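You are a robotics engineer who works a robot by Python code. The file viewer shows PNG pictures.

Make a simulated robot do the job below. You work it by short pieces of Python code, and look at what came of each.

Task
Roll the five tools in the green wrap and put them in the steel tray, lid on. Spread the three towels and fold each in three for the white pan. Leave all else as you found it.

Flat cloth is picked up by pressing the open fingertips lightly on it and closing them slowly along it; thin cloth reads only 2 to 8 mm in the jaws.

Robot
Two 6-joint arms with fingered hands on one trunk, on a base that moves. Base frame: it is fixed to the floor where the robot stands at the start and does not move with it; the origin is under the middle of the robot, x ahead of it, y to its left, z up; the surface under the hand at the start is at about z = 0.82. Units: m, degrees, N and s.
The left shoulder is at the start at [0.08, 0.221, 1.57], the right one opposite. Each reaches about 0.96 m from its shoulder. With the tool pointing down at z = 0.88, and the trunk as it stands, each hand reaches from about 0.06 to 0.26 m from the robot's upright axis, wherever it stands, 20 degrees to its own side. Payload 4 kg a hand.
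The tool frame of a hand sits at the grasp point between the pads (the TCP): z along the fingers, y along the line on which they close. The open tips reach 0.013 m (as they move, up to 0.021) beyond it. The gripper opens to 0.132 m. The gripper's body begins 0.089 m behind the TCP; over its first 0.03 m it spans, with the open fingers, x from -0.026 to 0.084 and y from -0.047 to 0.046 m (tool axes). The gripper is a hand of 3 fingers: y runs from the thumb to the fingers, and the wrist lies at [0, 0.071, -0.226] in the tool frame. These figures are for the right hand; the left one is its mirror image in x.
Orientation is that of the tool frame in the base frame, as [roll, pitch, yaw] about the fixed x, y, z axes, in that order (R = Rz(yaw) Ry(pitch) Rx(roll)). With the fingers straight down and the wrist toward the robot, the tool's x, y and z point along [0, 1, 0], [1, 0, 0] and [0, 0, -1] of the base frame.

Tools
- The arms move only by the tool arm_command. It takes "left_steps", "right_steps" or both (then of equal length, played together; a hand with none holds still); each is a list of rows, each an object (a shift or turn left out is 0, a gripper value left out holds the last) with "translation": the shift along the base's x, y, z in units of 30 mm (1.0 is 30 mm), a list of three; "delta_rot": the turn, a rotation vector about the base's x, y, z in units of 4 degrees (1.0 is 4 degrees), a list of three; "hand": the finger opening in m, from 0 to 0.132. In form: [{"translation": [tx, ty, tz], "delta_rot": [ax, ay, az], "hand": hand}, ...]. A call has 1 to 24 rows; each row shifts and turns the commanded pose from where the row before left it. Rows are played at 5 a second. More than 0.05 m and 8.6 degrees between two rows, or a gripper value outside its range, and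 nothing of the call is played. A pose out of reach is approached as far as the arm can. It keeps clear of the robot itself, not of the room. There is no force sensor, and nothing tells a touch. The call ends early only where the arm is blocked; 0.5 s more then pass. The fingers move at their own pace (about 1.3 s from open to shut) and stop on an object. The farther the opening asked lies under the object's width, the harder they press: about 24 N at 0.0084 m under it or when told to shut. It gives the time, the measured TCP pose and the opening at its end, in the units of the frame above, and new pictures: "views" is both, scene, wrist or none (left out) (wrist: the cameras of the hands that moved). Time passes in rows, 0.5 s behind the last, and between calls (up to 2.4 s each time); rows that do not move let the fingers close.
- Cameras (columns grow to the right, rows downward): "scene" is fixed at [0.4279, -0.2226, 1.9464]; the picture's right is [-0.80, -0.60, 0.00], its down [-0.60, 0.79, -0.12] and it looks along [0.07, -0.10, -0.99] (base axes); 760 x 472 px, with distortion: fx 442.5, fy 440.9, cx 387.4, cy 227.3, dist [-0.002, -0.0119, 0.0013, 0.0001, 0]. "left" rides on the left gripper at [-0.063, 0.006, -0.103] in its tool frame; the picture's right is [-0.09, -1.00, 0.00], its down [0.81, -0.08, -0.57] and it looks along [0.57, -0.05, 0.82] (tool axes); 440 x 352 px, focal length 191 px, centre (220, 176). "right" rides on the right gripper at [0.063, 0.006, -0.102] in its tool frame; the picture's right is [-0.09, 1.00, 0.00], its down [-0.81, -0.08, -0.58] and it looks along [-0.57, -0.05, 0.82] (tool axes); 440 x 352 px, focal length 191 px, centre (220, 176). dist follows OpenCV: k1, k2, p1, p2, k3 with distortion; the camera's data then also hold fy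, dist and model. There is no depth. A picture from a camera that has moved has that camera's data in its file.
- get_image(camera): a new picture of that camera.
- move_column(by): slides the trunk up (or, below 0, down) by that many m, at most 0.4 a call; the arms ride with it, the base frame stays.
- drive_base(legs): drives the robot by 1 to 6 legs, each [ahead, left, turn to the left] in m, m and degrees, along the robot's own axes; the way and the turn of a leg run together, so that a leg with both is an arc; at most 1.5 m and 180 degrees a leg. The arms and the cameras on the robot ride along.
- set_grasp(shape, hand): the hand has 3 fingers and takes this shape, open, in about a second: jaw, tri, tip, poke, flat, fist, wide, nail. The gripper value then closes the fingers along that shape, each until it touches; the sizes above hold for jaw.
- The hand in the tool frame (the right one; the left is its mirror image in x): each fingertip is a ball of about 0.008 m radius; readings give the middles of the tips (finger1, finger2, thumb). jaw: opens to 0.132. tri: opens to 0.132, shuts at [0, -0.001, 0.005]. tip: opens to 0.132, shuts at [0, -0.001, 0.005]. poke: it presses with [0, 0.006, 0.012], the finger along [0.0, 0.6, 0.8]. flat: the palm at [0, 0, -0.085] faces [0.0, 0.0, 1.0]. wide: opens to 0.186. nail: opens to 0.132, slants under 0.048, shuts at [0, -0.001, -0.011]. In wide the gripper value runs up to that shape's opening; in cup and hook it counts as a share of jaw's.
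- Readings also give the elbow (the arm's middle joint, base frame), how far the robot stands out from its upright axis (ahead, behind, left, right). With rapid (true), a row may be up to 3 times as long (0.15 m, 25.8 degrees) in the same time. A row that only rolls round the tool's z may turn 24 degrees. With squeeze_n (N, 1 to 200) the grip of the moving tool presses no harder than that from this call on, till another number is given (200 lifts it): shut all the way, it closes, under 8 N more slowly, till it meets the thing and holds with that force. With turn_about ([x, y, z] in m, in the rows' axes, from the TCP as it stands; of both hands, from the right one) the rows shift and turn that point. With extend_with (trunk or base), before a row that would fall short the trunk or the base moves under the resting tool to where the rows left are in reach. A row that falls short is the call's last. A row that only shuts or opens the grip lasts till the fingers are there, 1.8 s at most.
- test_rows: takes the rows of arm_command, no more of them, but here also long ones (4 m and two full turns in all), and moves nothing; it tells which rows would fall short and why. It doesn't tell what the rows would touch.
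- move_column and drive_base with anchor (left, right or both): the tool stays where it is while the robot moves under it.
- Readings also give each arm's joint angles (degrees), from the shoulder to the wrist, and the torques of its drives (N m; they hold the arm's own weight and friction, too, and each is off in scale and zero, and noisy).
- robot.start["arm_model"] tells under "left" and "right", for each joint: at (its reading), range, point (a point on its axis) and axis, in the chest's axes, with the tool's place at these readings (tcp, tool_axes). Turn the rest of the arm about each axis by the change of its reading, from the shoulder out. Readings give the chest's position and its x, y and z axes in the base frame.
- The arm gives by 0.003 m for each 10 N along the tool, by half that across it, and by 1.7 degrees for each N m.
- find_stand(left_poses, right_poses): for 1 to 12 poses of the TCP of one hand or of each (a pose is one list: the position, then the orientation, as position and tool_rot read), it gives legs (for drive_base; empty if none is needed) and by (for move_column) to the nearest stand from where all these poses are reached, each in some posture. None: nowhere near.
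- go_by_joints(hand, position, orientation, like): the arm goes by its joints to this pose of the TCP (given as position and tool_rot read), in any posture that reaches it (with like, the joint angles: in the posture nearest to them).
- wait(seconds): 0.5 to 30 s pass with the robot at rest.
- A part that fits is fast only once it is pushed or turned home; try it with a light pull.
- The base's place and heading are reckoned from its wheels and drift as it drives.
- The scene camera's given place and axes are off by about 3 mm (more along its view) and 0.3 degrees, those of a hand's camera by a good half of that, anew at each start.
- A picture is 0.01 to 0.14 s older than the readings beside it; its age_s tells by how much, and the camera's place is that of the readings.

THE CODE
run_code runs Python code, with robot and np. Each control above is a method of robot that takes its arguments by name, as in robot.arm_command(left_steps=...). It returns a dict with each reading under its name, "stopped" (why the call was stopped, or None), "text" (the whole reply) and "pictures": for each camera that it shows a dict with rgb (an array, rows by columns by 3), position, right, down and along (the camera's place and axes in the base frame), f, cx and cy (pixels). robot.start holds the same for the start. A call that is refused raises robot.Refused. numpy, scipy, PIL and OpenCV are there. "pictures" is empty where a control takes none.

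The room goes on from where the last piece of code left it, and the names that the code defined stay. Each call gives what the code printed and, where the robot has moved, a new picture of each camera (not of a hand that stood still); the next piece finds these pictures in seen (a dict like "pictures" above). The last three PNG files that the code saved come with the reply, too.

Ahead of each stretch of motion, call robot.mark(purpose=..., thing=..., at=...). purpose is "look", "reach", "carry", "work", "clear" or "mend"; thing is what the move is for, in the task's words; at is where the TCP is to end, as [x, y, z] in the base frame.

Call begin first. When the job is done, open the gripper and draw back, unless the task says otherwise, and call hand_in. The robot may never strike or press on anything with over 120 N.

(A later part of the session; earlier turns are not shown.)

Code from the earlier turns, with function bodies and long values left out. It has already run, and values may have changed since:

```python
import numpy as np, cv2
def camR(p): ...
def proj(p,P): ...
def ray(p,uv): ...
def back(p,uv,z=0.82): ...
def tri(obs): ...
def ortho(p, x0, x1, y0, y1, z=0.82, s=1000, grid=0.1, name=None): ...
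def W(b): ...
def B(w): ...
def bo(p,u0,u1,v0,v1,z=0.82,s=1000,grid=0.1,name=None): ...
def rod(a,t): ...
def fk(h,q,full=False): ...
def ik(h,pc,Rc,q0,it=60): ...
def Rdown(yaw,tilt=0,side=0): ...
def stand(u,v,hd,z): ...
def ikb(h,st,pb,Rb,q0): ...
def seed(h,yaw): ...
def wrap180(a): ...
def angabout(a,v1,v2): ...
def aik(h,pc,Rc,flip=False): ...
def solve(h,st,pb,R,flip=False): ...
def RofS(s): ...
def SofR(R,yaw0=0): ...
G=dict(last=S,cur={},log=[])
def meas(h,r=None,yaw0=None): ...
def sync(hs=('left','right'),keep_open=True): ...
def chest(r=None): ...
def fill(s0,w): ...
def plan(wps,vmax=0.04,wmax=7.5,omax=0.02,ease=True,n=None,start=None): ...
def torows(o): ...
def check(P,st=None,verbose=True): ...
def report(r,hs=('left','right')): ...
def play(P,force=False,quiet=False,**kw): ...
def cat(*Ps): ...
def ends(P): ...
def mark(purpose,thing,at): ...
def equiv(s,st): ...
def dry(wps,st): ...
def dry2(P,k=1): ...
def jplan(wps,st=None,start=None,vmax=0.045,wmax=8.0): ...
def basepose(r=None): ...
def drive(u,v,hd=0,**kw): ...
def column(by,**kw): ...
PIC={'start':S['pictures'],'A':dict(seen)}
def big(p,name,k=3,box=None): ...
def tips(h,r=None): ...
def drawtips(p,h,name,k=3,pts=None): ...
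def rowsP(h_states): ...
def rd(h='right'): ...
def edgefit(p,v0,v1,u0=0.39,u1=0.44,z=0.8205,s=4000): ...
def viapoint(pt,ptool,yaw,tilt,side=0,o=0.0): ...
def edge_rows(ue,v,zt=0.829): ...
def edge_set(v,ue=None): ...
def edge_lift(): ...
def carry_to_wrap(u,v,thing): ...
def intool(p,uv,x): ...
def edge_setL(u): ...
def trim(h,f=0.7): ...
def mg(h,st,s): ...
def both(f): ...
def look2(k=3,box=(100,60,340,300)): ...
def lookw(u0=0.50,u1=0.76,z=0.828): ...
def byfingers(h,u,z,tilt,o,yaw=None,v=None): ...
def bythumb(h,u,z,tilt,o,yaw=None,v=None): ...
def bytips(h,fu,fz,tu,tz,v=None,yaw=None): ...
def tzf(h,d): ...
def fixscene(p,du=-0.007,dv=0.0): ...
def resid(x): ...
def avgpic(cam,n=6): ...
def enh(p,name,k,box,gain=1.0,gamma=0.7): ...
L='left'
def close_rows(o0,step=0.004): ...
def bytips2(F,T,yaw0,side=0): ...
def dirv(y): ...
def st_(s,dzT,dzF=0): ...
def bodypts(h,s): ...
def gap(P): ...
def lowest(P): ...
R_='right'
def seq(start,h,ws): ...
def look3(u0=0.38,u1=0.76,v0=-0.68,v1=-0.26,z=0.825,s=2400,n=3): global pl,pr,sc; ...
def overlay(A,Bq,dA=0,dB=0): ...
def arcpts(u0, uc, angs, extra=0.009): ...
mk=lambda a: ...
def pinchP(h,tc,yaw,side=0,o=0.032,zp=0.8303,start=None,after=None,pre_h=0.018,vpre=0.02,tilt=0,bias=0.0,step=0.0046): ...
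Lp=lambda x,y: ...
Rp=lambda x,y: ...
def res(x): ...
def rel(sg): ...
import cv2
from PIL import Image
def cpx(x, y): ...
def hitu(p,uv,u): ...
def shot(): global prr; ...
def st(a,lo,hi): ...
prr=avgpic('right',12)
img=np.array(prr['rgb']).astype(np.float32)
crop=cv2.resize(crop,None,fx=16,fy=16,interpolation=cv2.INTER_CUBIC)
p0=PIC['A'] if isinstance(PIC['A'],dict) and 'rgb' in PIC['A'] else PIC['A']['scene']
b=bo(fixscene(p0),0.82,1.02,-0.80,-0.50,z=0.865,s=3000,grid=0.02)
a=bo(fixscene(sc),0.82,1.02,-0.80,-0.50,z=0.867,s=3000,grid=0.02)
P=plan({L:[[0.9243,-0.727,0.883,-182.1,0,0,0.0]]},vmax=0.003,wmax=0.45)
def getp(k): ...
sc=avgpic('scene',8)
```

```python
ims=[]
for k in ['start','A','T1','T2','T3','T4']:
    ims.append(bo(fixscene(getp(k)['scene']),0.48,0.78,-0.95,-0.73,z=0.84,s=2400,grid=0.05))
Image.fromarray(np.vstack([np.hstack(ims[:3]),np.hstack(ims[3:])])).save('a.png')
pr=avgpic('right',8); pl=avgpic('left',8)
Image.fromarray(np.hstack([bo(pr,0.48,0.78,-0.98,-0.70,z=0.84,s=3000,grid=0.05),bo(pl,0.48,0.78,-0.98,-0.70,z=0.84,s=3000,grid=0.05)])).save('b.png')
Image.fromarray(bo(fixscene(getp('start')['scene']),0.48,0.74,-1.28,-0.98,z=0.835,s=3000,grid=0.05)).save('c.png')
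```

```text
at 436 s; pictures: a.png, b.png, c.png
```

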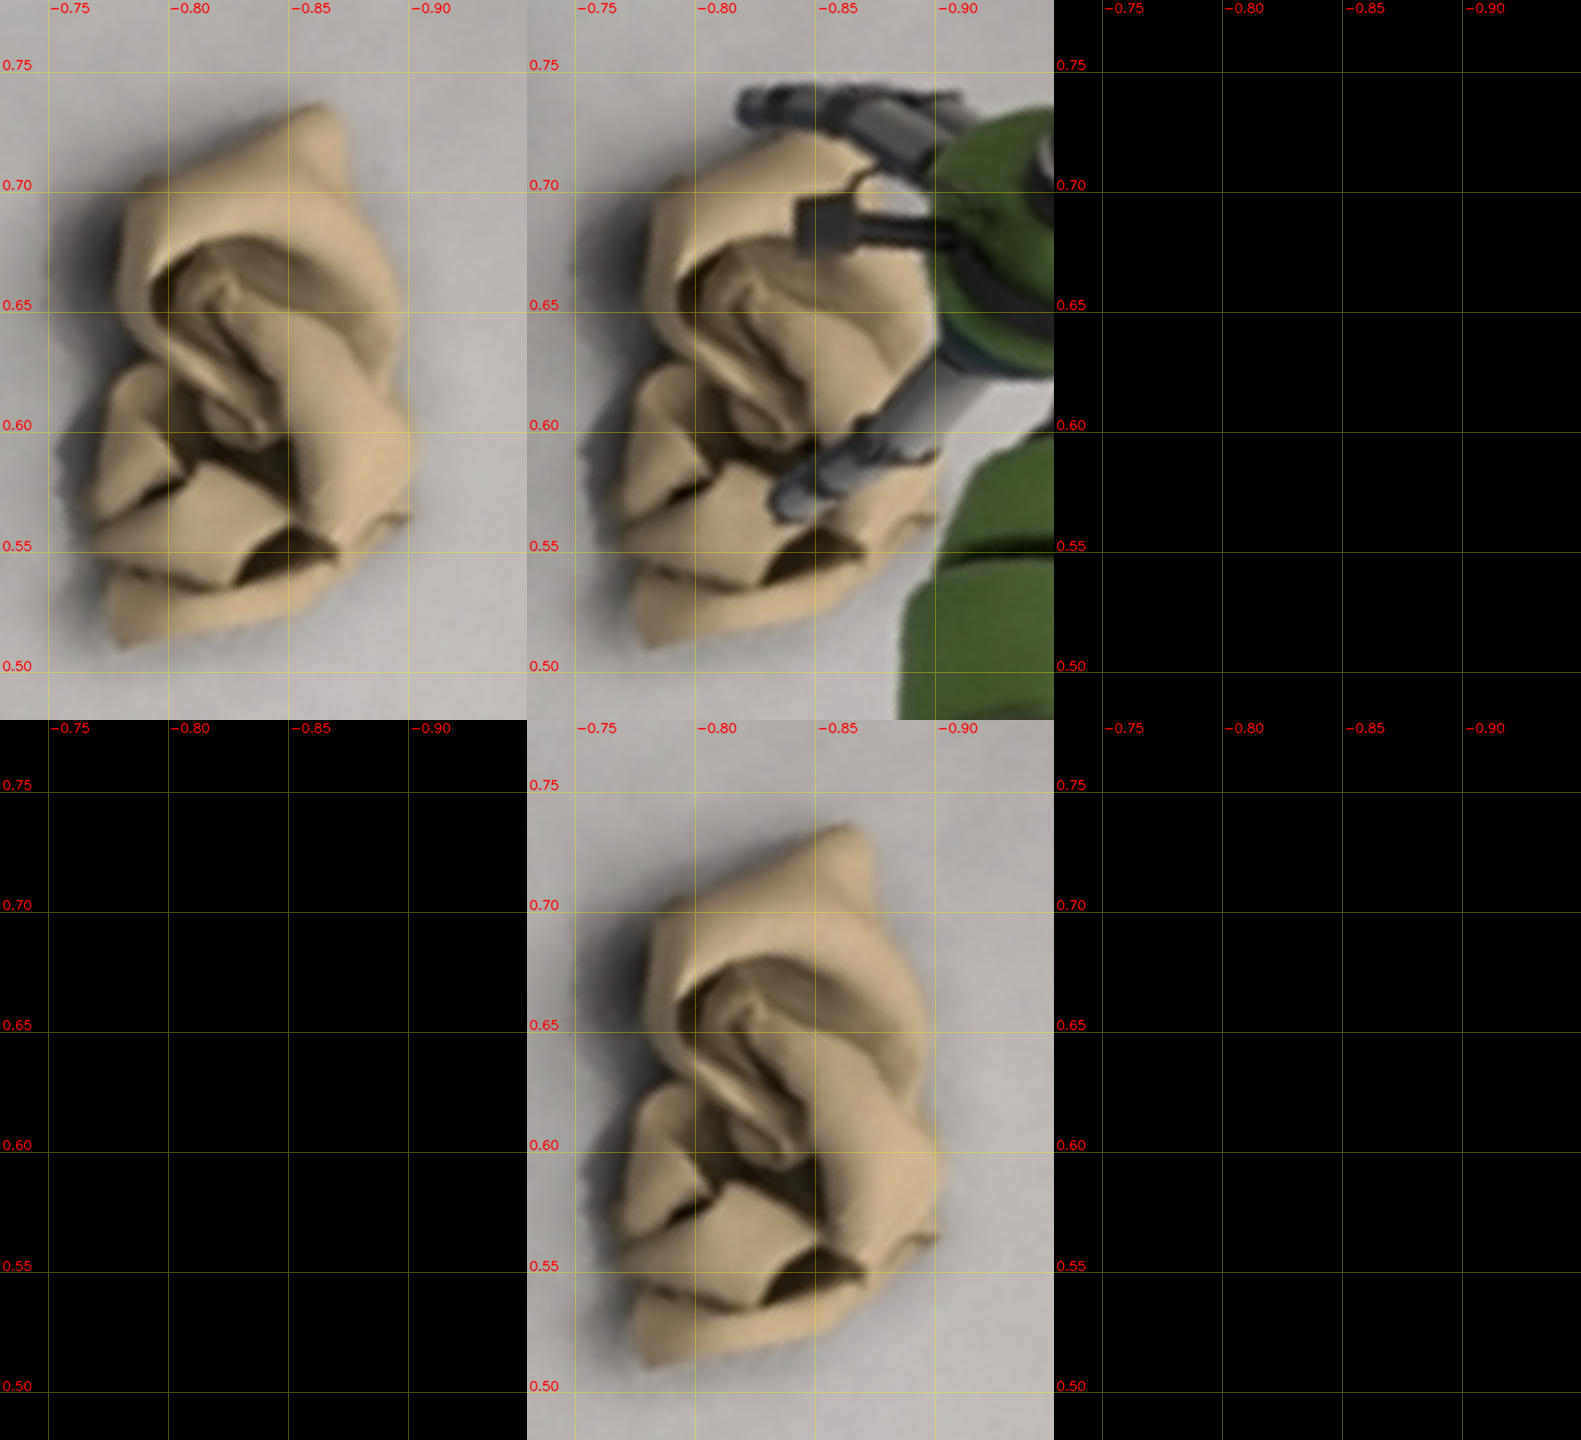

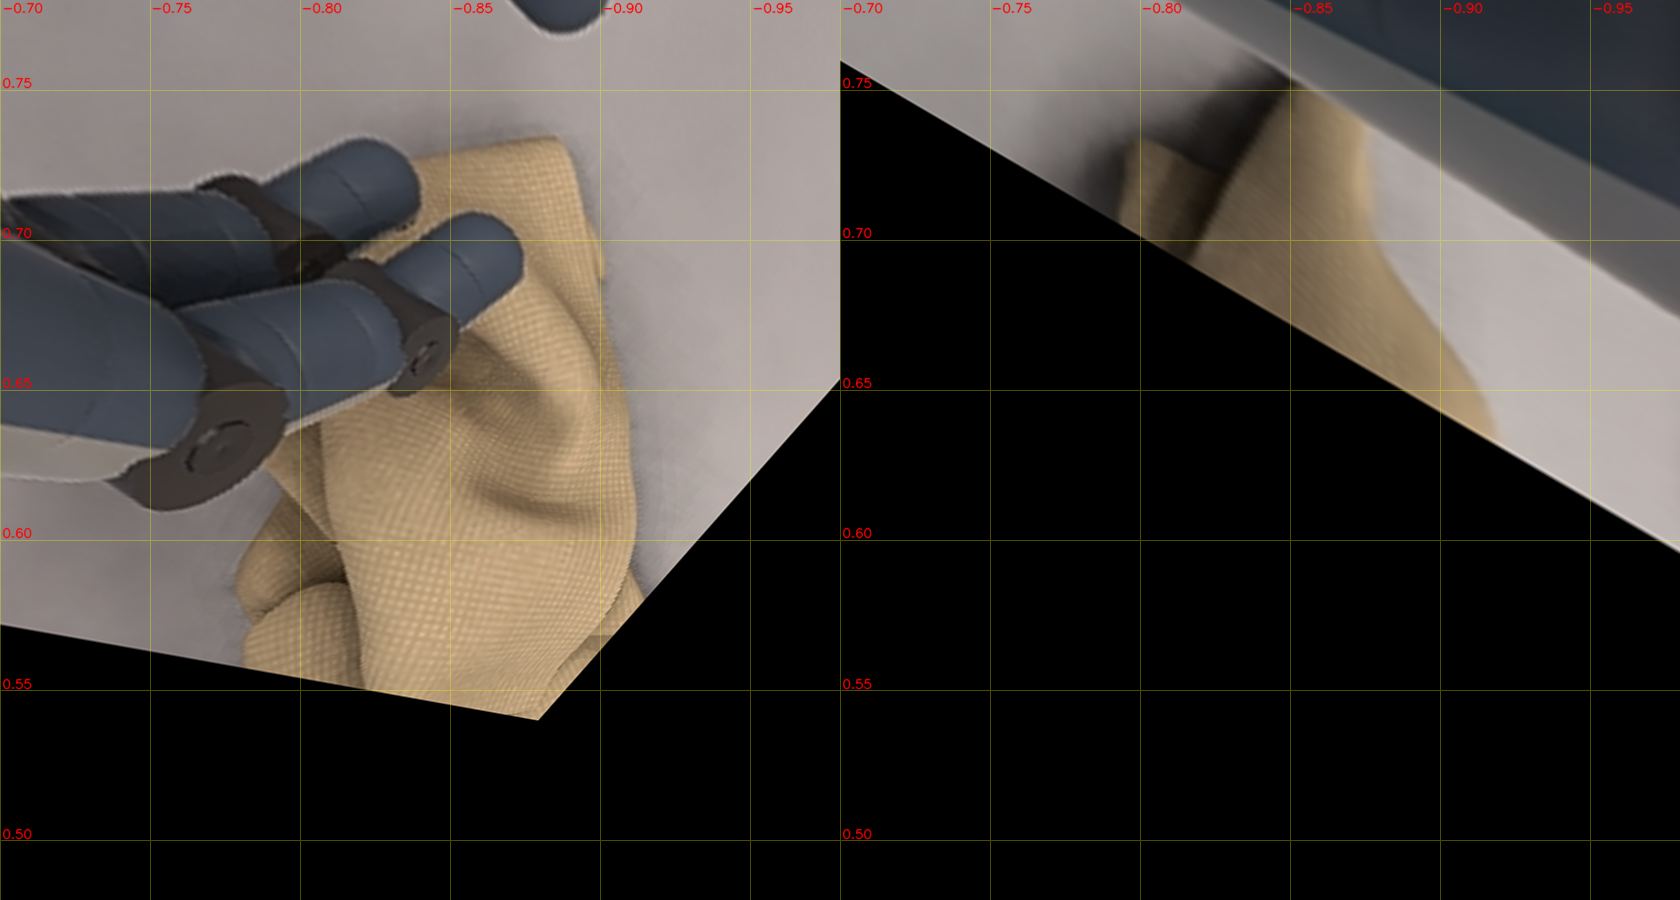

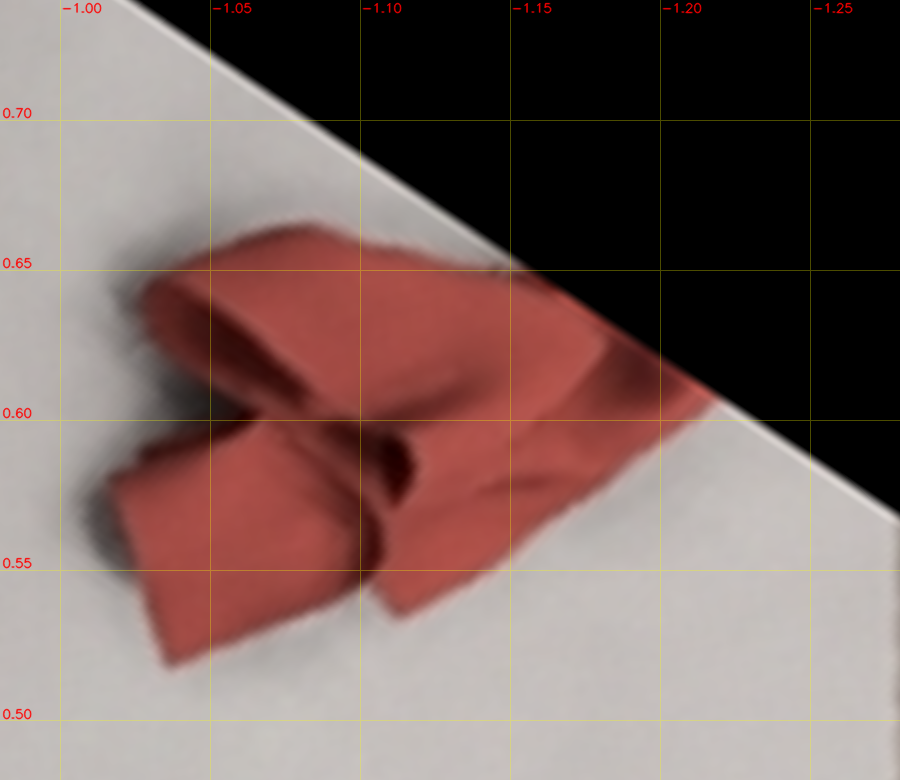

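```python
mark('clear','lid of the steel tray',[0.90,-0.727,0.94])
P=plan({L:[dict(z=0.891,o=0.018),dict(z=0.893,o=0.046),dict(z=0.915,o=0.05),dict(u=0.895,z=0.935,tilt=6,o=0.05)]},vmax=[0.006,0.01,0.02,0.03],omax=0.02)
play(P,quiet=True)
mark('reach','tan towel',[0.775,-0.727,1.055])
column(0.12)
drive(0.08,-0.68,0)
print(G['cur'])
pl=avgpic('left',6);pr=avgpic('right',6);sc=avgpic('scene',4)
look3(0.42,1.0,-1.25,-0.45,0.83,1500,4)
```

```text
left [0.894, -0.7264, 1.0556] [-182.1, 5.9, 0.0] open 0.0490 err mm [0.0, 0.0, 0.0] [0.0, 0.0, 0.0]
right [0.6911, -0.896, 1.0541] [145.4, 12.1, 0.1] open 0.0317 err mm [0.0, 0.0, 0.0] [0.0, 0.0, 0.0]
t 440.1 chest [0.202, -0.682, 1.471] stopped: None
base [ 0.069 -0.684 -0.109] stopped None t 442.2
{'left': array([   0.77135383,   -0.72587594,    1.0542    , -182.1093493 ,    5.9       ,    0.        ,    0.05      ]), 'right': array([  0.56925426,  -0.89565227,   1.054     , 145.41208883,  12.09998129,   0.10227215,   0.03      ])}
at 442 s; pictures: scene, right, left, lr.png, o0.png
```

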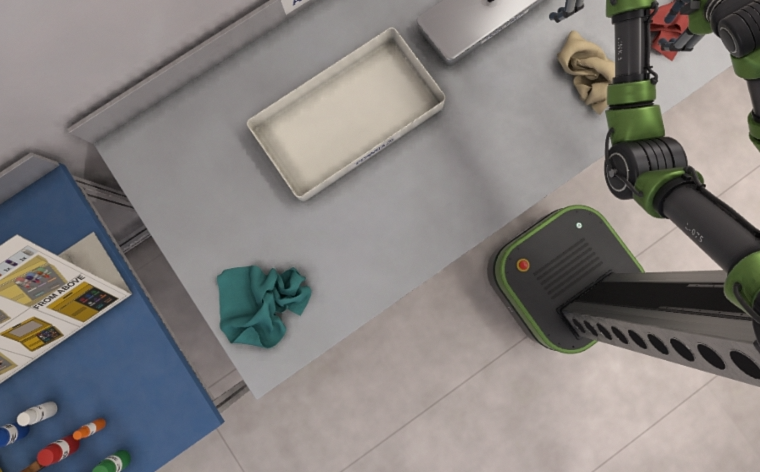

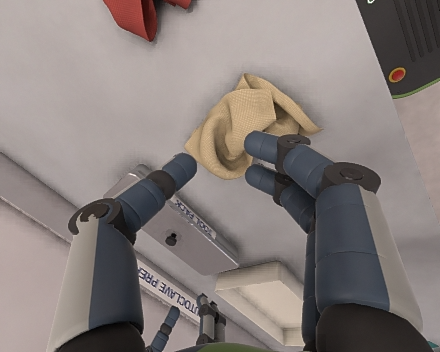

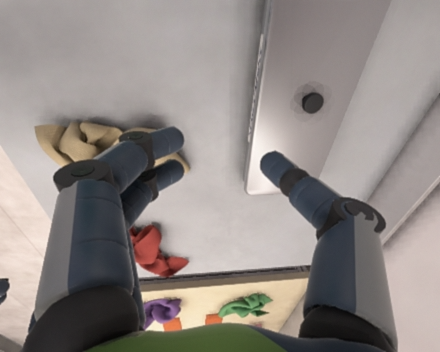

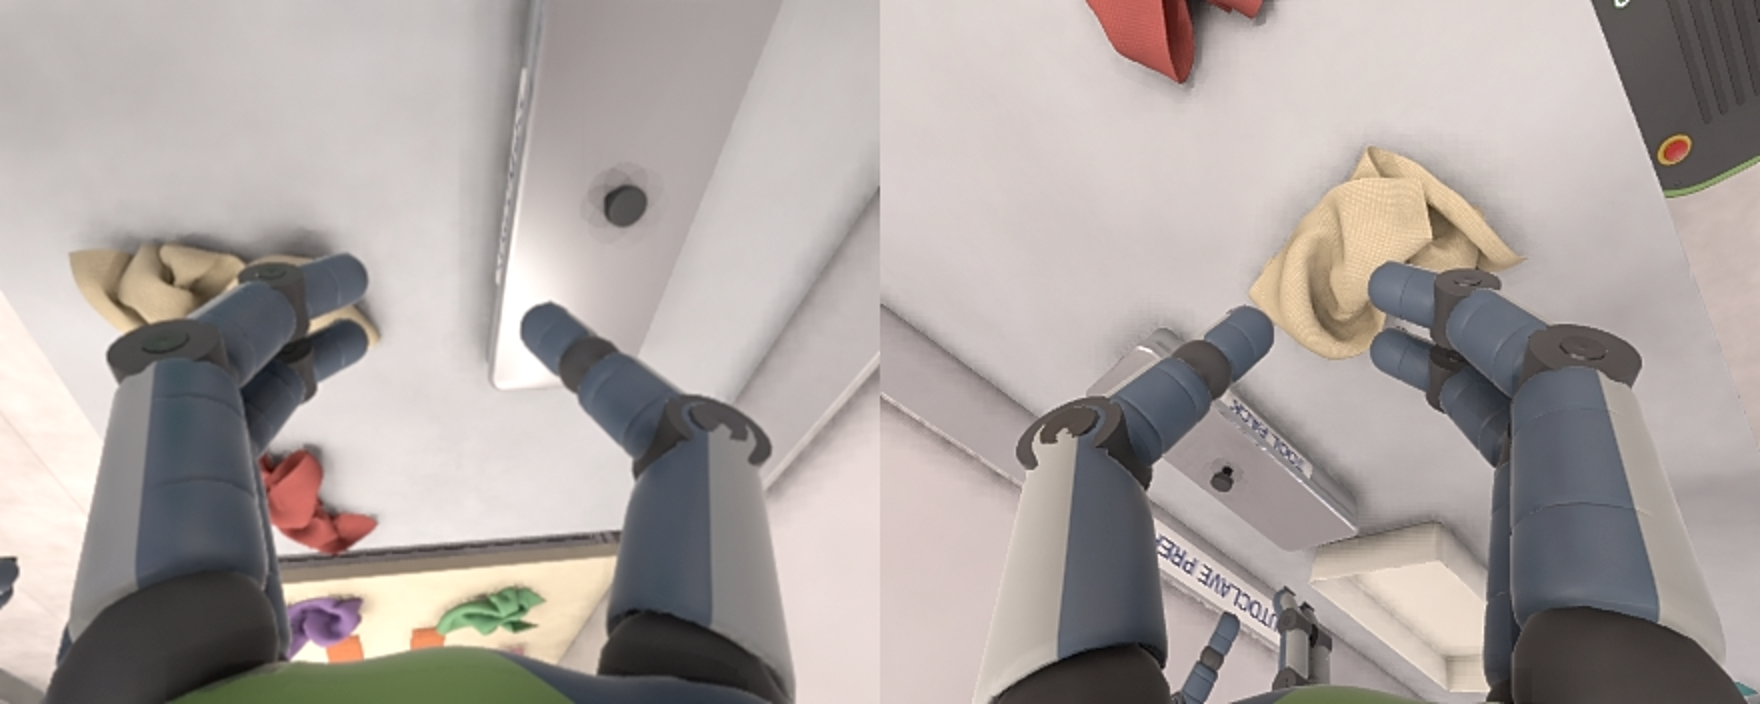

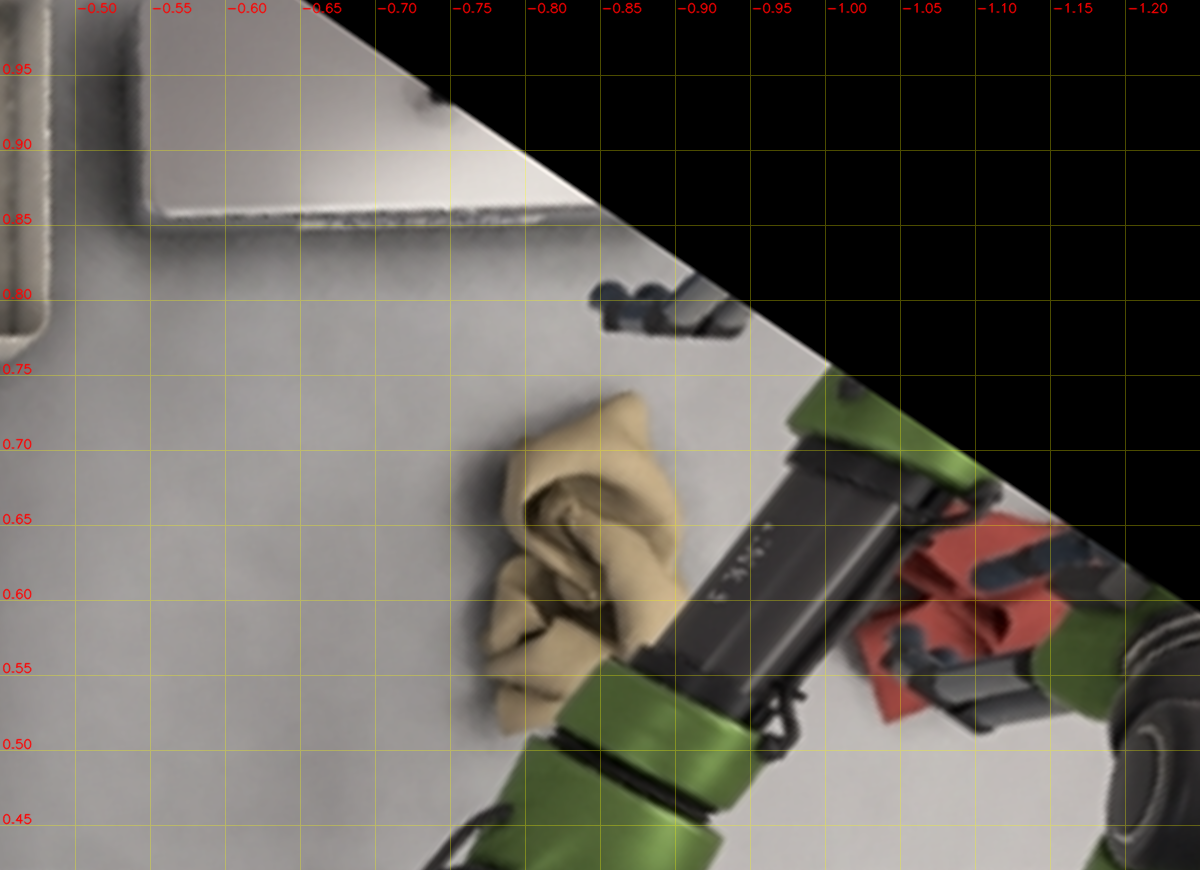

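```python
pl=avgpic('left',10);pr=avgpic('right',10)
def zoom(p,box,k,name,lo=40,hi=230,rot=False):
    a=np.array(p['rgb']).astype(np.float32)[box[1]:box[3],box[0]:box[2]]
    a=cv2.resize(a,None,fx=k,fy=k,interpolation=cv2.INTER_LANCZOS4)
    a=st(a,lo,hi)
    if rot: a=a[::-1,::-1]
    if name: Image.fromarray(a).save(name)
    return a
zoom(pr,(175,60,335,190),8,'a.png',30,210)
zoom(pl,(25,105,205,195),8,'b.png',20,200)
PIC['tan0']=(pl,pr)
```

```text
at 442 s; pictures: a.png, b.png
```

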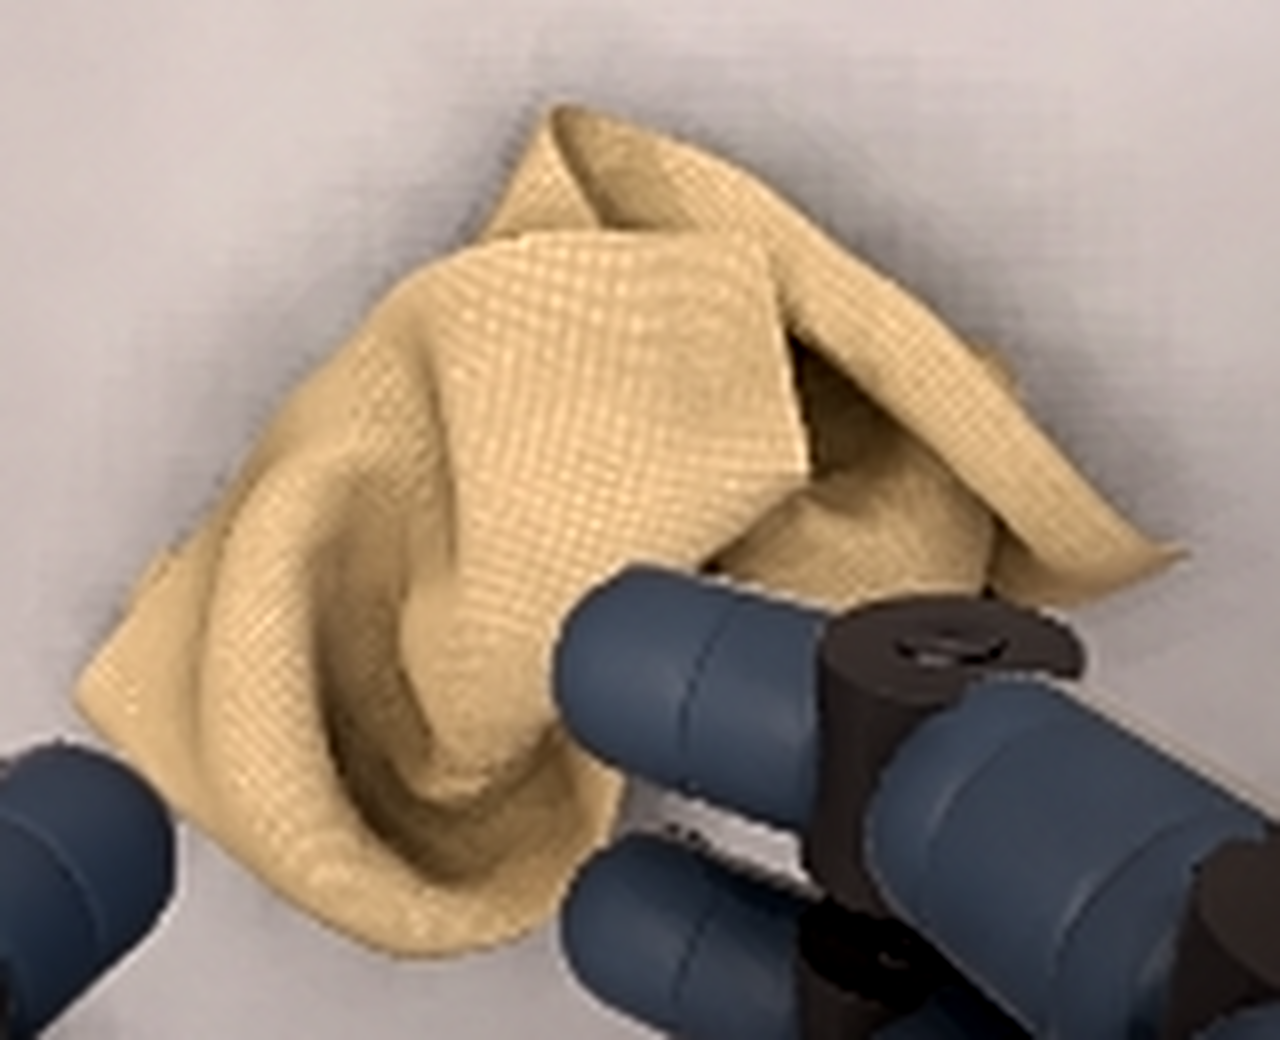

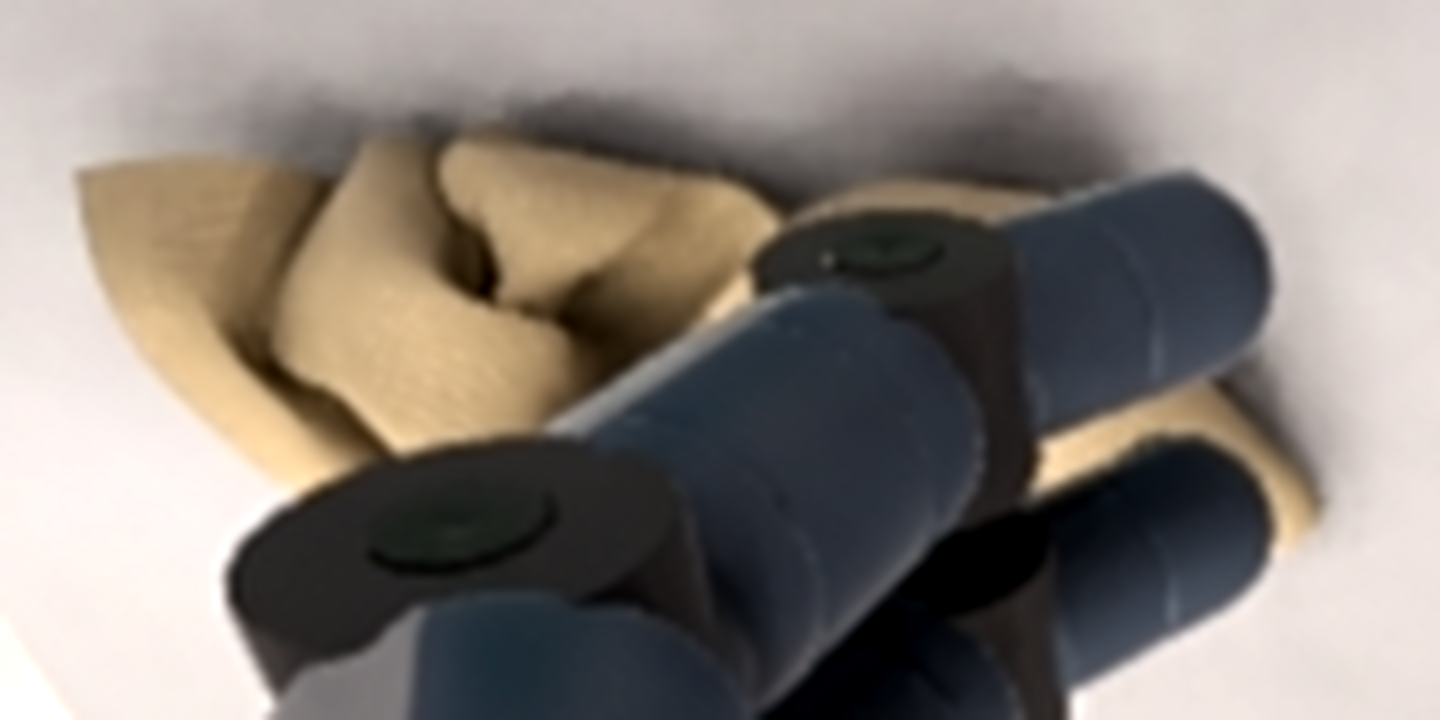

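```python
def zp_(p,box,k,x,y): return (p,[box[0]+(x+0.5)/k-0.5,box[1]+(y+0.5)/k-0.5])
bR=(175,60,335,190);bL=(25,105,205,195)
def T(*obs):
    o=np.array([np.array(p['position']) for p,_ in obs]); d=np.array([ray(p,uv)[0] for p,uv in obs])
    A=sum(np.eye(3)-np.outer(x,x) for x in d); b=sum((np.eye(3)-np.outer(x,x))@y for x,y in zip(d,o))
    X=np.linalg.solve(A,b); res=[np.linalg.norm(np.cross(X-y,x)) for x,y in zip(d,o)]
    return np.round(B(X),4),np.round(res,4)
print('A',T(zp_(pr,bR,8,1188,552),zp_(pl,bL,8,77,176)))
print('far tip',T(zp_(pr,bR,8,72,695),zp_(pl,bL,8,1322,510)))
for z in (0.822,0.83,0.84,0.85):
    print(z,'hem2 end L',np.round(B(back(pl,zp_(pl,bL,8,335,178)[1],z)),3),'hem2 R',np.round(B(back(pr,zp_(pr,bR,8,1030,610)[1],z)),3),'hem1 L',np.round(B(back(pl,zp_(pl,bL,8,150,370)[1],z)),3),np.round(B(back(pl,zp_(pl,bL,8,290,490)[1],z)),3),'hem1 R',np.round(B(back(pr,zp_(pr,bR,8,1050,450)[1],z)),3),np.round(B(back(pr,zp_(pr,bR,8,930,315)[1],z)),3))
print(B(np.array(pl['position'])),B(np.array(pr['position'])),B(np.array(sc['position'])))
Image.fromarray(np.hstack([bo(pr,0.46,0.64,-0.93,-0.75,z=0.845,s=3400,grid=0.02),bo(pl,0.46,0.64,-0.93,-0.75,z=0.845,s=3400,grid=0.02),bo(fixscene(getp('start')['scene'],dv=-0.015),0.46,0.64,-0.93,-0.75,z=0.845,s=3400,grid=0.02)])).save('a.png')
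```

```text
A (array([ 0.5112, -0.784 ,  0.8491]), array([0.0007, 0.0007]))
far tip (array([ 0.7424, -0.8841,  0.8183]), array([0.0025, 0.0025]))
0.822 hem2 end L [ 0.539 -0.795  0.822] hem2 R [ 0.542 -0.776  0.822] hem1 L [ 0.484 -0.84   0.822] [ 0.501 -0.872  0.822] hem1 R [ 0.523 -0.805  0.822] [ 0.529 -0.843  0.822]
0.83 hem2 end L [ 0.544 -0.792  0.83 ] hem2 R [ 0.541 -0.78   0.83 ] hem1 L [ 0.491 -0.836  0.83 ] [ 0.507 -0.867  0.83 ] hem1 R [ 0.523 -0.808  0.83 ] [ 0.528 -0.845  0.83 ]
0.84 hem2 end L [ 0.551 -0.788  0.84 ] hem2 R [ 0.54  -0.784  0.84 ] hem1 L [ 0.499 -0.831  0.84 ] [ 0.514 -0.861  0.84 ] hem1 R [ 0.522 -0.812  0.84 ] [ 0.528 -0.848  0.84 ]
0.85 hem2 end L [ 0.558 -0.784  0.85 ] hem2 R [ 0.539 -0.789  0.85 ] hem1 L [ 0.507 -0.825  0.85 ] [ 0.522 -0.854  0.85 ] hem1 R [ 0.522 -0.816  0.85 ] [ 0.527 -0.85   0.85 ]
[ 0.75686132 -0.66127147  1.1549    ] [ 0.51040894 -0.9315149   1.1536    ] [ 0.47600609 -0.07789334  1.9464    ]
at 442 s; pictures: a.png
```

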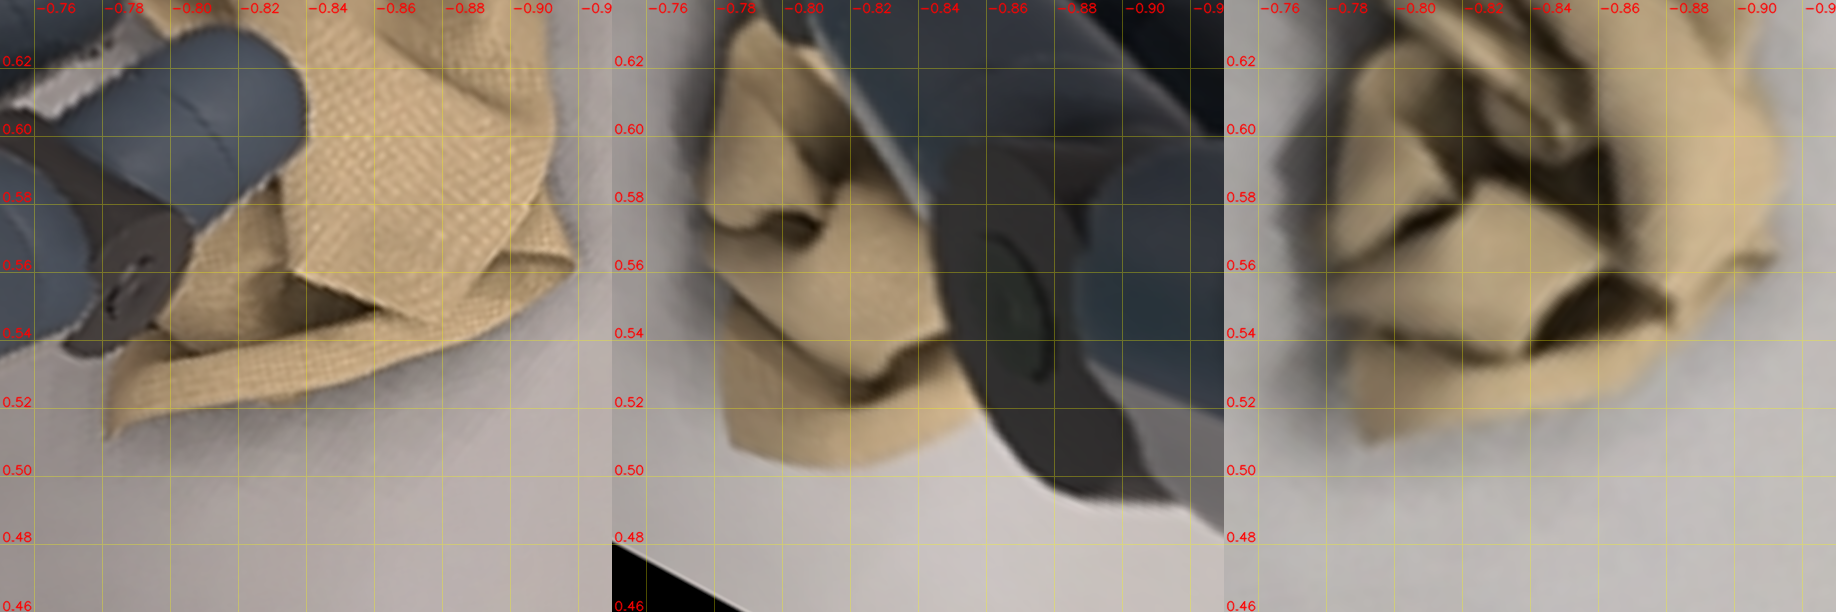

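```python
stc=chest(); print(stc[0])
def qof(h,s,stc=None):
    stc=stc or chest(); s=np.array(s,float)
    q,m=aik(h,stc[1].T@(s[:3]-stc[0]),stc[1].T@RofS(s)); return np.round(q).astype(int).tolist(),int(m)
print('pinch',[ (t,qof(L,[0.511,-0.797,0.845,-180,t,0])) for t in (0,15,30)])
for pos in ([0.58,-0.66,1.30],[0.62,-0.66,1.30],[0.58,-0.66,1.15]):
    for t,s in((30,0),(50,0),(70,0),(30,30),(45,30),(10,50)):
        print(pos,t,s,qof(L,pos+[-180,t,s]))
for pos in ([0.58,-0.97,0.98],[0.58,-0.75,0.95]):
    for y,t,s in((150,10,0),(170,10,-35),(150,10,-35),(170,30,-35),(180,20,-50),(180,30,-20),(160,30,-20)):
        print('R',pos,y,t,s,qof(R_,pos+[y,t,s]))
```

```text
[ 0.07969283 -0.68169034  1.4699    ]
pinch [(0, ([-50, 10, 81, -33, -66, -123], 48)), (15, ([-56, 5, 83, -51, -61, -109], 51)), (30, ([-61, 2, 79, -72, -60, -91], 45))]
[0.58, -0.66, 1.3] 30 0 ([-39, 24, 139, -36, -97, -170], 2)
[0.58, -0.66, 1.3] 50 0 ([-44, 9, 143, -48, -71, -160], 3)
[0.58, -0.66, 1.3] 70 0 ([-47, -4, 140, -72, -46, -135], 6)
[0.58, -0.66, 1.3] 30 30 ([-18, 16, 146, 5, -87, -155], 0)
[0.58, -0.66, 1.3] 45 30 ([-20, 4, 149, 2, -64, -160], -2)
[0.58, -0.66, 1.3] 10 50 ([-5, 20, 137, 32, -93, -138], 9)
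[0.62, -0.66, 1.3] 30 0 ([-34, 26, 134, -32, -93, -169], 3)
[0.62, -0.66, 1.3] 50 0 ([-39, 12, 138, -43, -68, -160], 8)
[0.62, -0.66, 1.3] 70 0 ([-41, 0, 136, -67, -42, -136], 11)
[0.62, -0.66, 1.3] 30 30 ([-16, 19, 140, 7, -84, -156], 7)
[0.62, -0.66, 1.3] 45 30 ([-17, 9, 143, 5, -63, -162], 3)
[0.62, -0.66, 1.3] 10 50 ([-4, 24, 130, 32, -90, -140], 16)
[0.58, -0.66, 1.15] 30 0 ([-38, 2, 133, -38, -74, -152], 14)
[0.58, -0.66, 1.15] 50 0 ([-44, -9, 131, -62, -52, -131], 16)
[0.58, -0.66, 1.15] 70 0 ([-47, -15, 122, -102, -44, -94], 24)
[0.58, -0.66, 1.15] 30 30 ([-18, -7, 137, 6, -55, -158], 10)
[0.58, -0.66, 1.15] 45 30 ([-20, -15, 136, 4, -31, -163], 9)
[0.58, -0.66, 1.15] 10 50 ([-5, 0, 129, 34, -69, -154], 18)
R [0.58, -0.97, 0.98] 150 10 0 ([2, -5, 118, -22, -68, -153], 19)
R [0.58, -0.97, 0.98] 170 10 -35 ([30, -4, 110, 47, -67, 167], 5)
R [0.58, -0.97, 0.98] 150 10 -35 ([25, -11, 117, 29, -52, -171], 0)
R [0.58, -0.97, 0.98] 170 30 -35 ([34, -12, 110, 68, -54, 140], 31)
R [0.58, -0.97, 0.98] 180 20 -50 ([38, 2, 94, 74, -77, 147], 24)
R [0.58, -0.97, 0.98] 180 30 -20 ([29, -13, 114, 58, -54, 138], 32)
R [0.58, -0.97, 0.98] 160 30 -20 ([19, -19, 119, 28, -32, 169], 2)
R [0.58, -0.75, 0.95] 150 10 0 ([-32, 2, 105, -43, -81, -121], 34)
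R [0.58, -0.75, 0.95] 170 10 -35 ([-8, -11, 112, 17, -43, -158], 14)
R [0.58, -0.75, 0.95] 150 10 -35 ([-18, -14, 114, -22, -44, -114], 32)
R [0.58, -0.75, 0.95] 170 30 -35 ([-12, -19, 110, 21, -15, -171], 1)
R [0.58, -0.75, 0.95] 180 20 -50 ([4, -11, 101, 68, -43, 155], 17)
R [0.58, -0.75, 0.95] 180 30 -20 ([-16, -17, 113, 0, -24, -162], 9)
R [0.58, -0.75, 0.95] 160 30 -20 ([-29, -16, 112, -53, -41, -105], 34)
at 442 s; pictures: none, as the robot has not moved
```

```python
P=plan({L:[[0.62,-0.76,1.0,-181,10,0,0.04],[0.505,-0.797,0.895,-180,15,0,0.032]],R_:[[0.62,-1.0,1.04,143,12,-8,0.06],[0.66,-1.0,0.99,140,10,-22,0.09]]},vmax=0.04)
check(P); print(gap(P),lowest(P)); print(dry2(P))
```

```text
left rows 10 margin 17 at 0 max joint step 7 end q [-56, 3, 92, -48, -67, -116]
right rows 10 margin 20 at 4 max joint step 6 end q [14, 2, 109, -5, -57, -148]
(np.float64(0.076), 3) {'left': np.float64(0.895), 'right': np.float64(0.984)}
every row is in reach
at 442 s; pictures: scene
```

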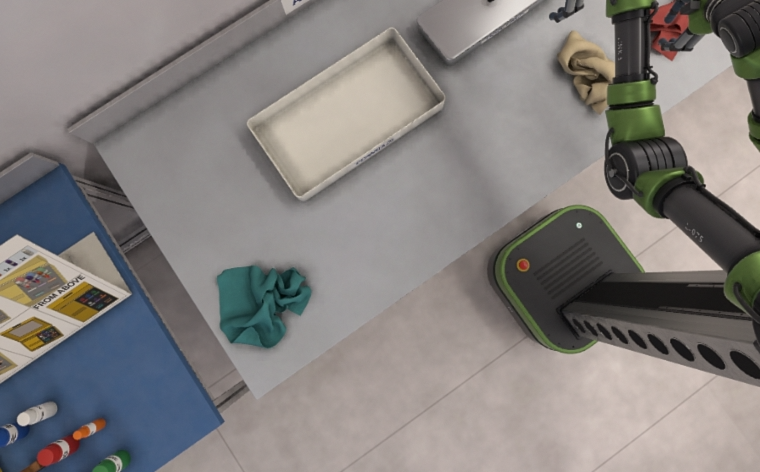

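```python
mark('reach','tan towel',[0.505,-0.797,0.895])
play(P,quiet=True)
look3(0.42,0.80,-1.0,-0.62,0.84,2400,4)
print(meas(L),tips(L))
```

```text
[   0.5028823    -0.79809673    0.896      -179.93595723   14.89997678   -0.10347938    0.0331    ] [[ 0.48044658 -0.78581297  0.88498649]
 [ 0.48123745 -0.80990881  0.88328209]
 [ 0.52854129 -0.79826227  0.89951555]]
at 446 s; pictures: scene, right, left, lr.png, o0.png
```

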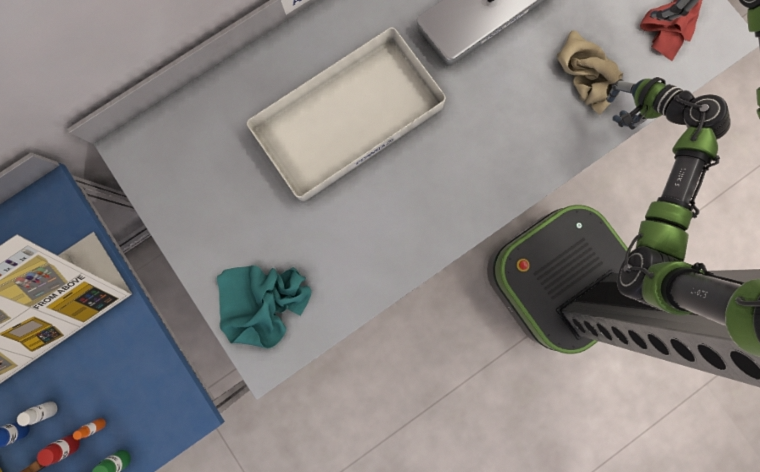

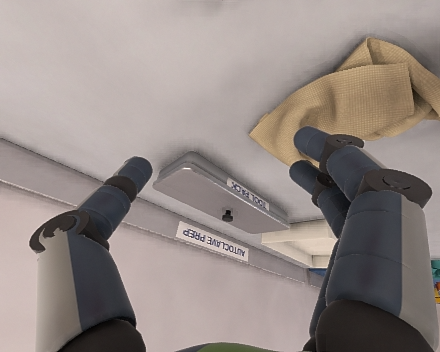

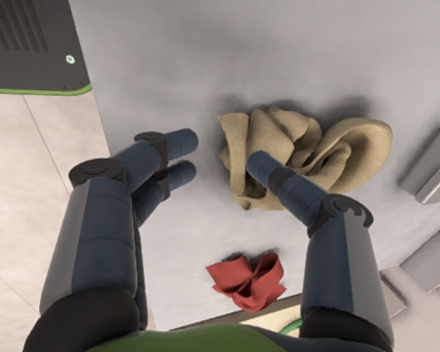

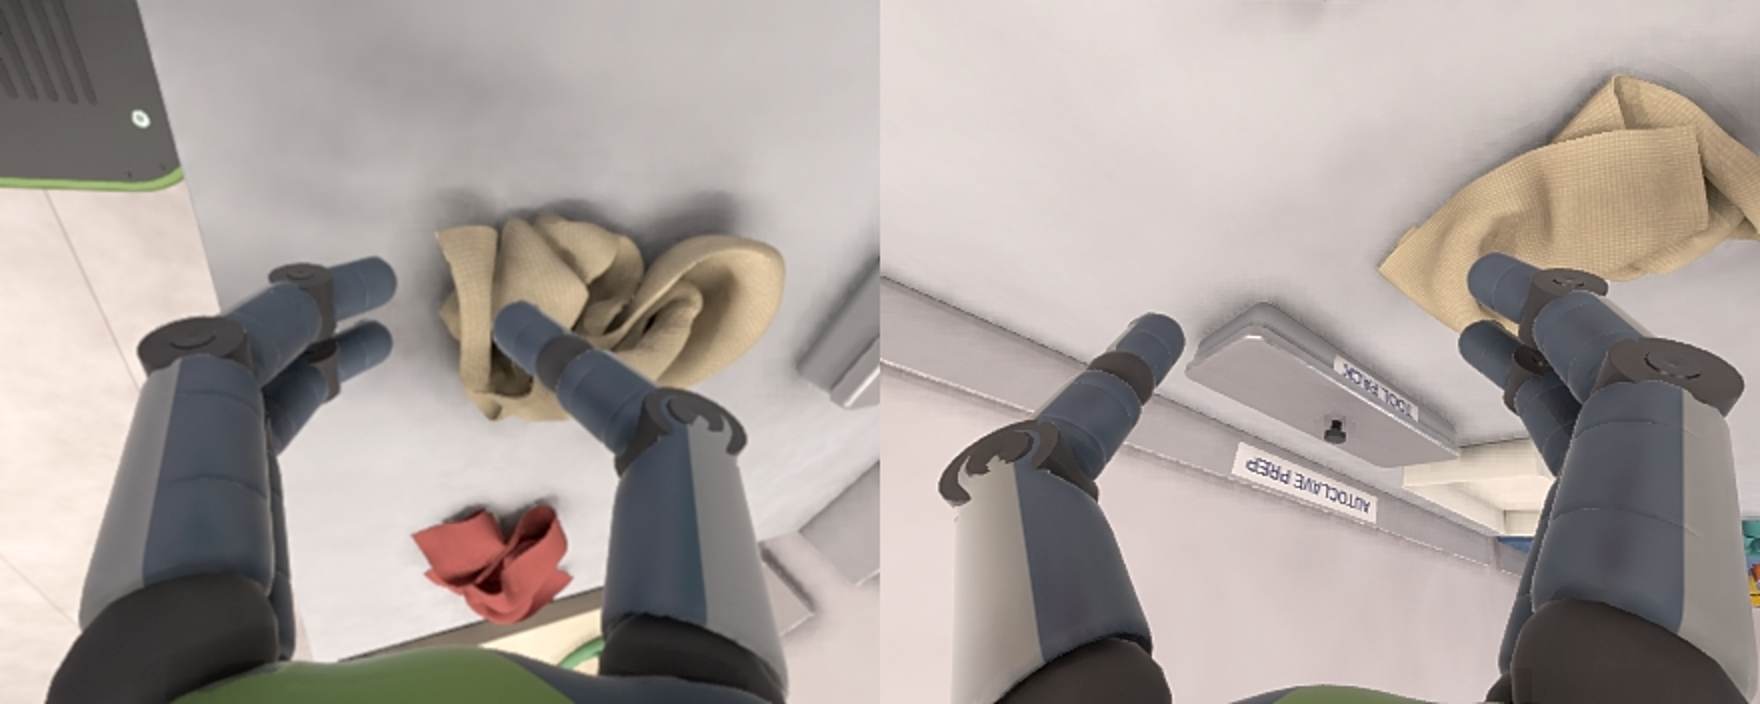

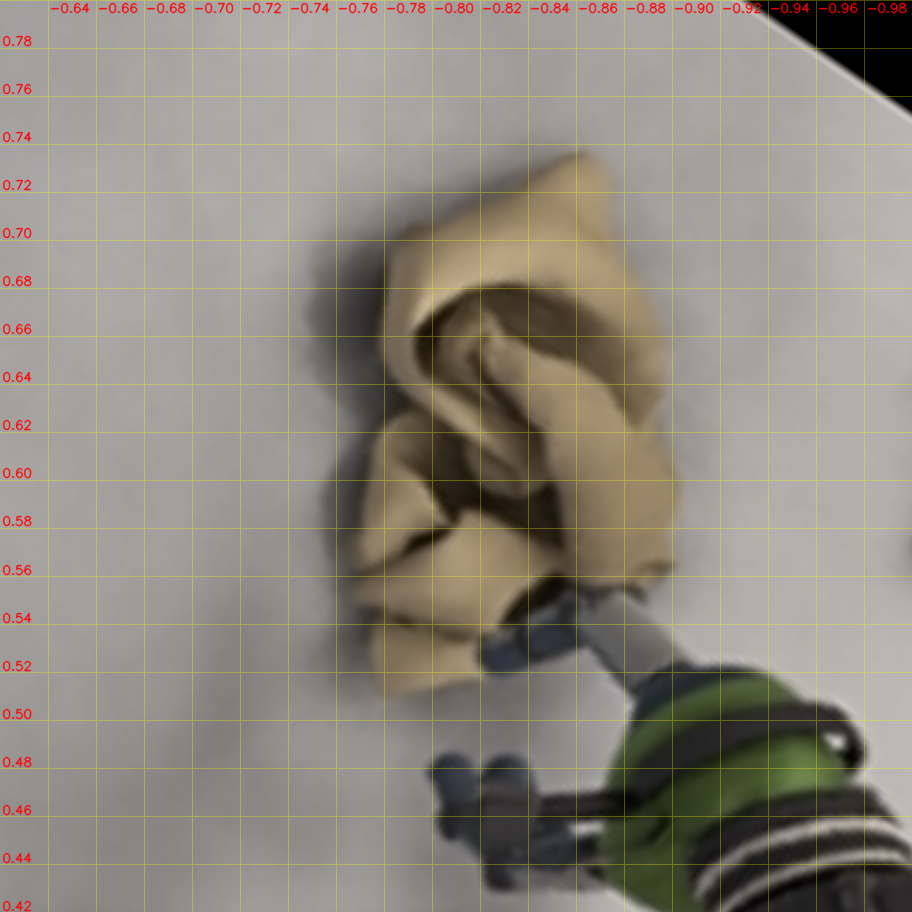

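```python
pl0,pr0=PIC['tan0']
print(T(Lp(435,232),zp_(pl0,bL,8,77,176)),T(Lp(435,232),zp_(pr0,bR,8,1188,552)))
for z in (0.83,0.84,0.85,0.86): print(z,[np.round(B(back(*Lp(x,y),z)),3).tolist() for x,y in((497,230),(494,270),(455,280),(462,330))])
zoom(pl,(200,95,300,195),10,'a.png',20,200)
```

```text
(array([ 0.5117, -0.7844,  0.8489]), array([0., 0.])) (array([ 0.511 , -0.7839,  0.8503]), array([0.0003, 0.0003]))
0.83 [[0.547, -0.789, 0.83], [0.549, -0.809, 0.83], [0.529, -0.814, 0.83], [0.537, -0.844, 0.83]]
0.84 [[0.542, -0.786, 0.84], [0.544, -0.805, 0.84], [0.526, -0.809, 0.84], [0.533, -0.837, 0.84]]
0.85 [[0.538, -0.783, 0.85], [0.54, -0.8, 0.85], [0.522, -0.805, 0.85], [0.529, -0.831, 0.85]]
0.86 [[0.533, -0.78, 0.86], [0.535, -0.796, 0.86], [0.519, -0.8, 0.86], [0.525, -0.824, 0.86]]
at 446 s; pictures: a.png
```

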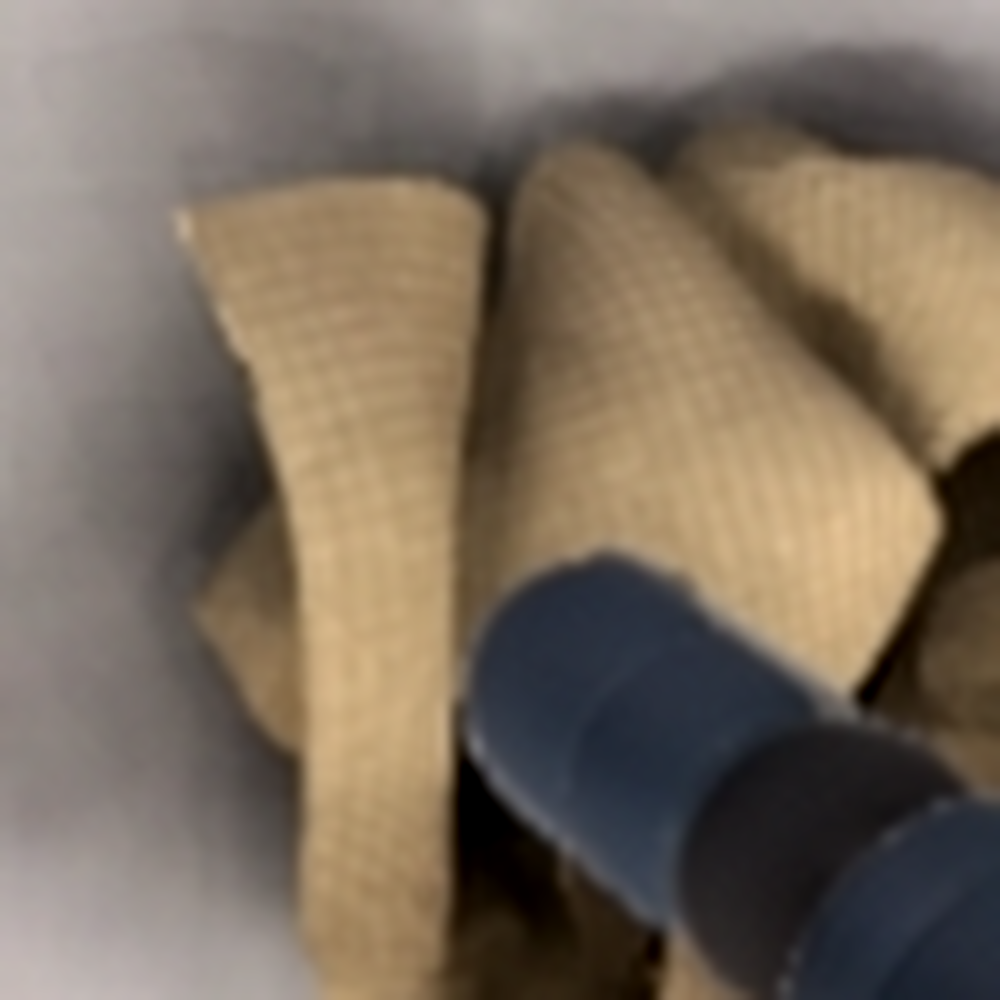

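```python
mark('reach','tan towel',[0.523,-0.798,0.846])
P1=plan({L:[[0.511,-0.798,0.86,-180,15,0,0.032],[0.5135,-0.798,0.8435,-180,15,0,0.032]]},vmax=[0.02,0.01])
n=7
P2=seq(P1[L][-1],L,[dict(o=0.032*(1-i/n),u=0.5135+0.009*i/n,z=0.8435+0.002*i/n) for i in range(1,n+1)]+[dict(o=0)])
P3=plan({L:[dict(z=0.875,u=0.518)]},vmax=0.015,start=ends(P2))
P=cat(P1,P2,P3); print(lowest(P))
play(P,quiet=True,squeeze_n=24)
print(meas(L),tips(L))
look3(0.42,0.80,-1.0,-0.62,0.84,2400,3)
```

```text
{'left': np.float64(0.843)}
[   0.51613523   -0.79742591    0.8748     -179.93595723   14.89997678   -0.10347938    0.        ] [[ 0.51774386 -0.78581473  0.86987224]
 [ 0.51653772 -0.80911732  0.87022519]
 [ 0.51682406 -0.79792098  0.87260218]]
at 449 s; pictures: scene, left, lr.png, o0.png
```

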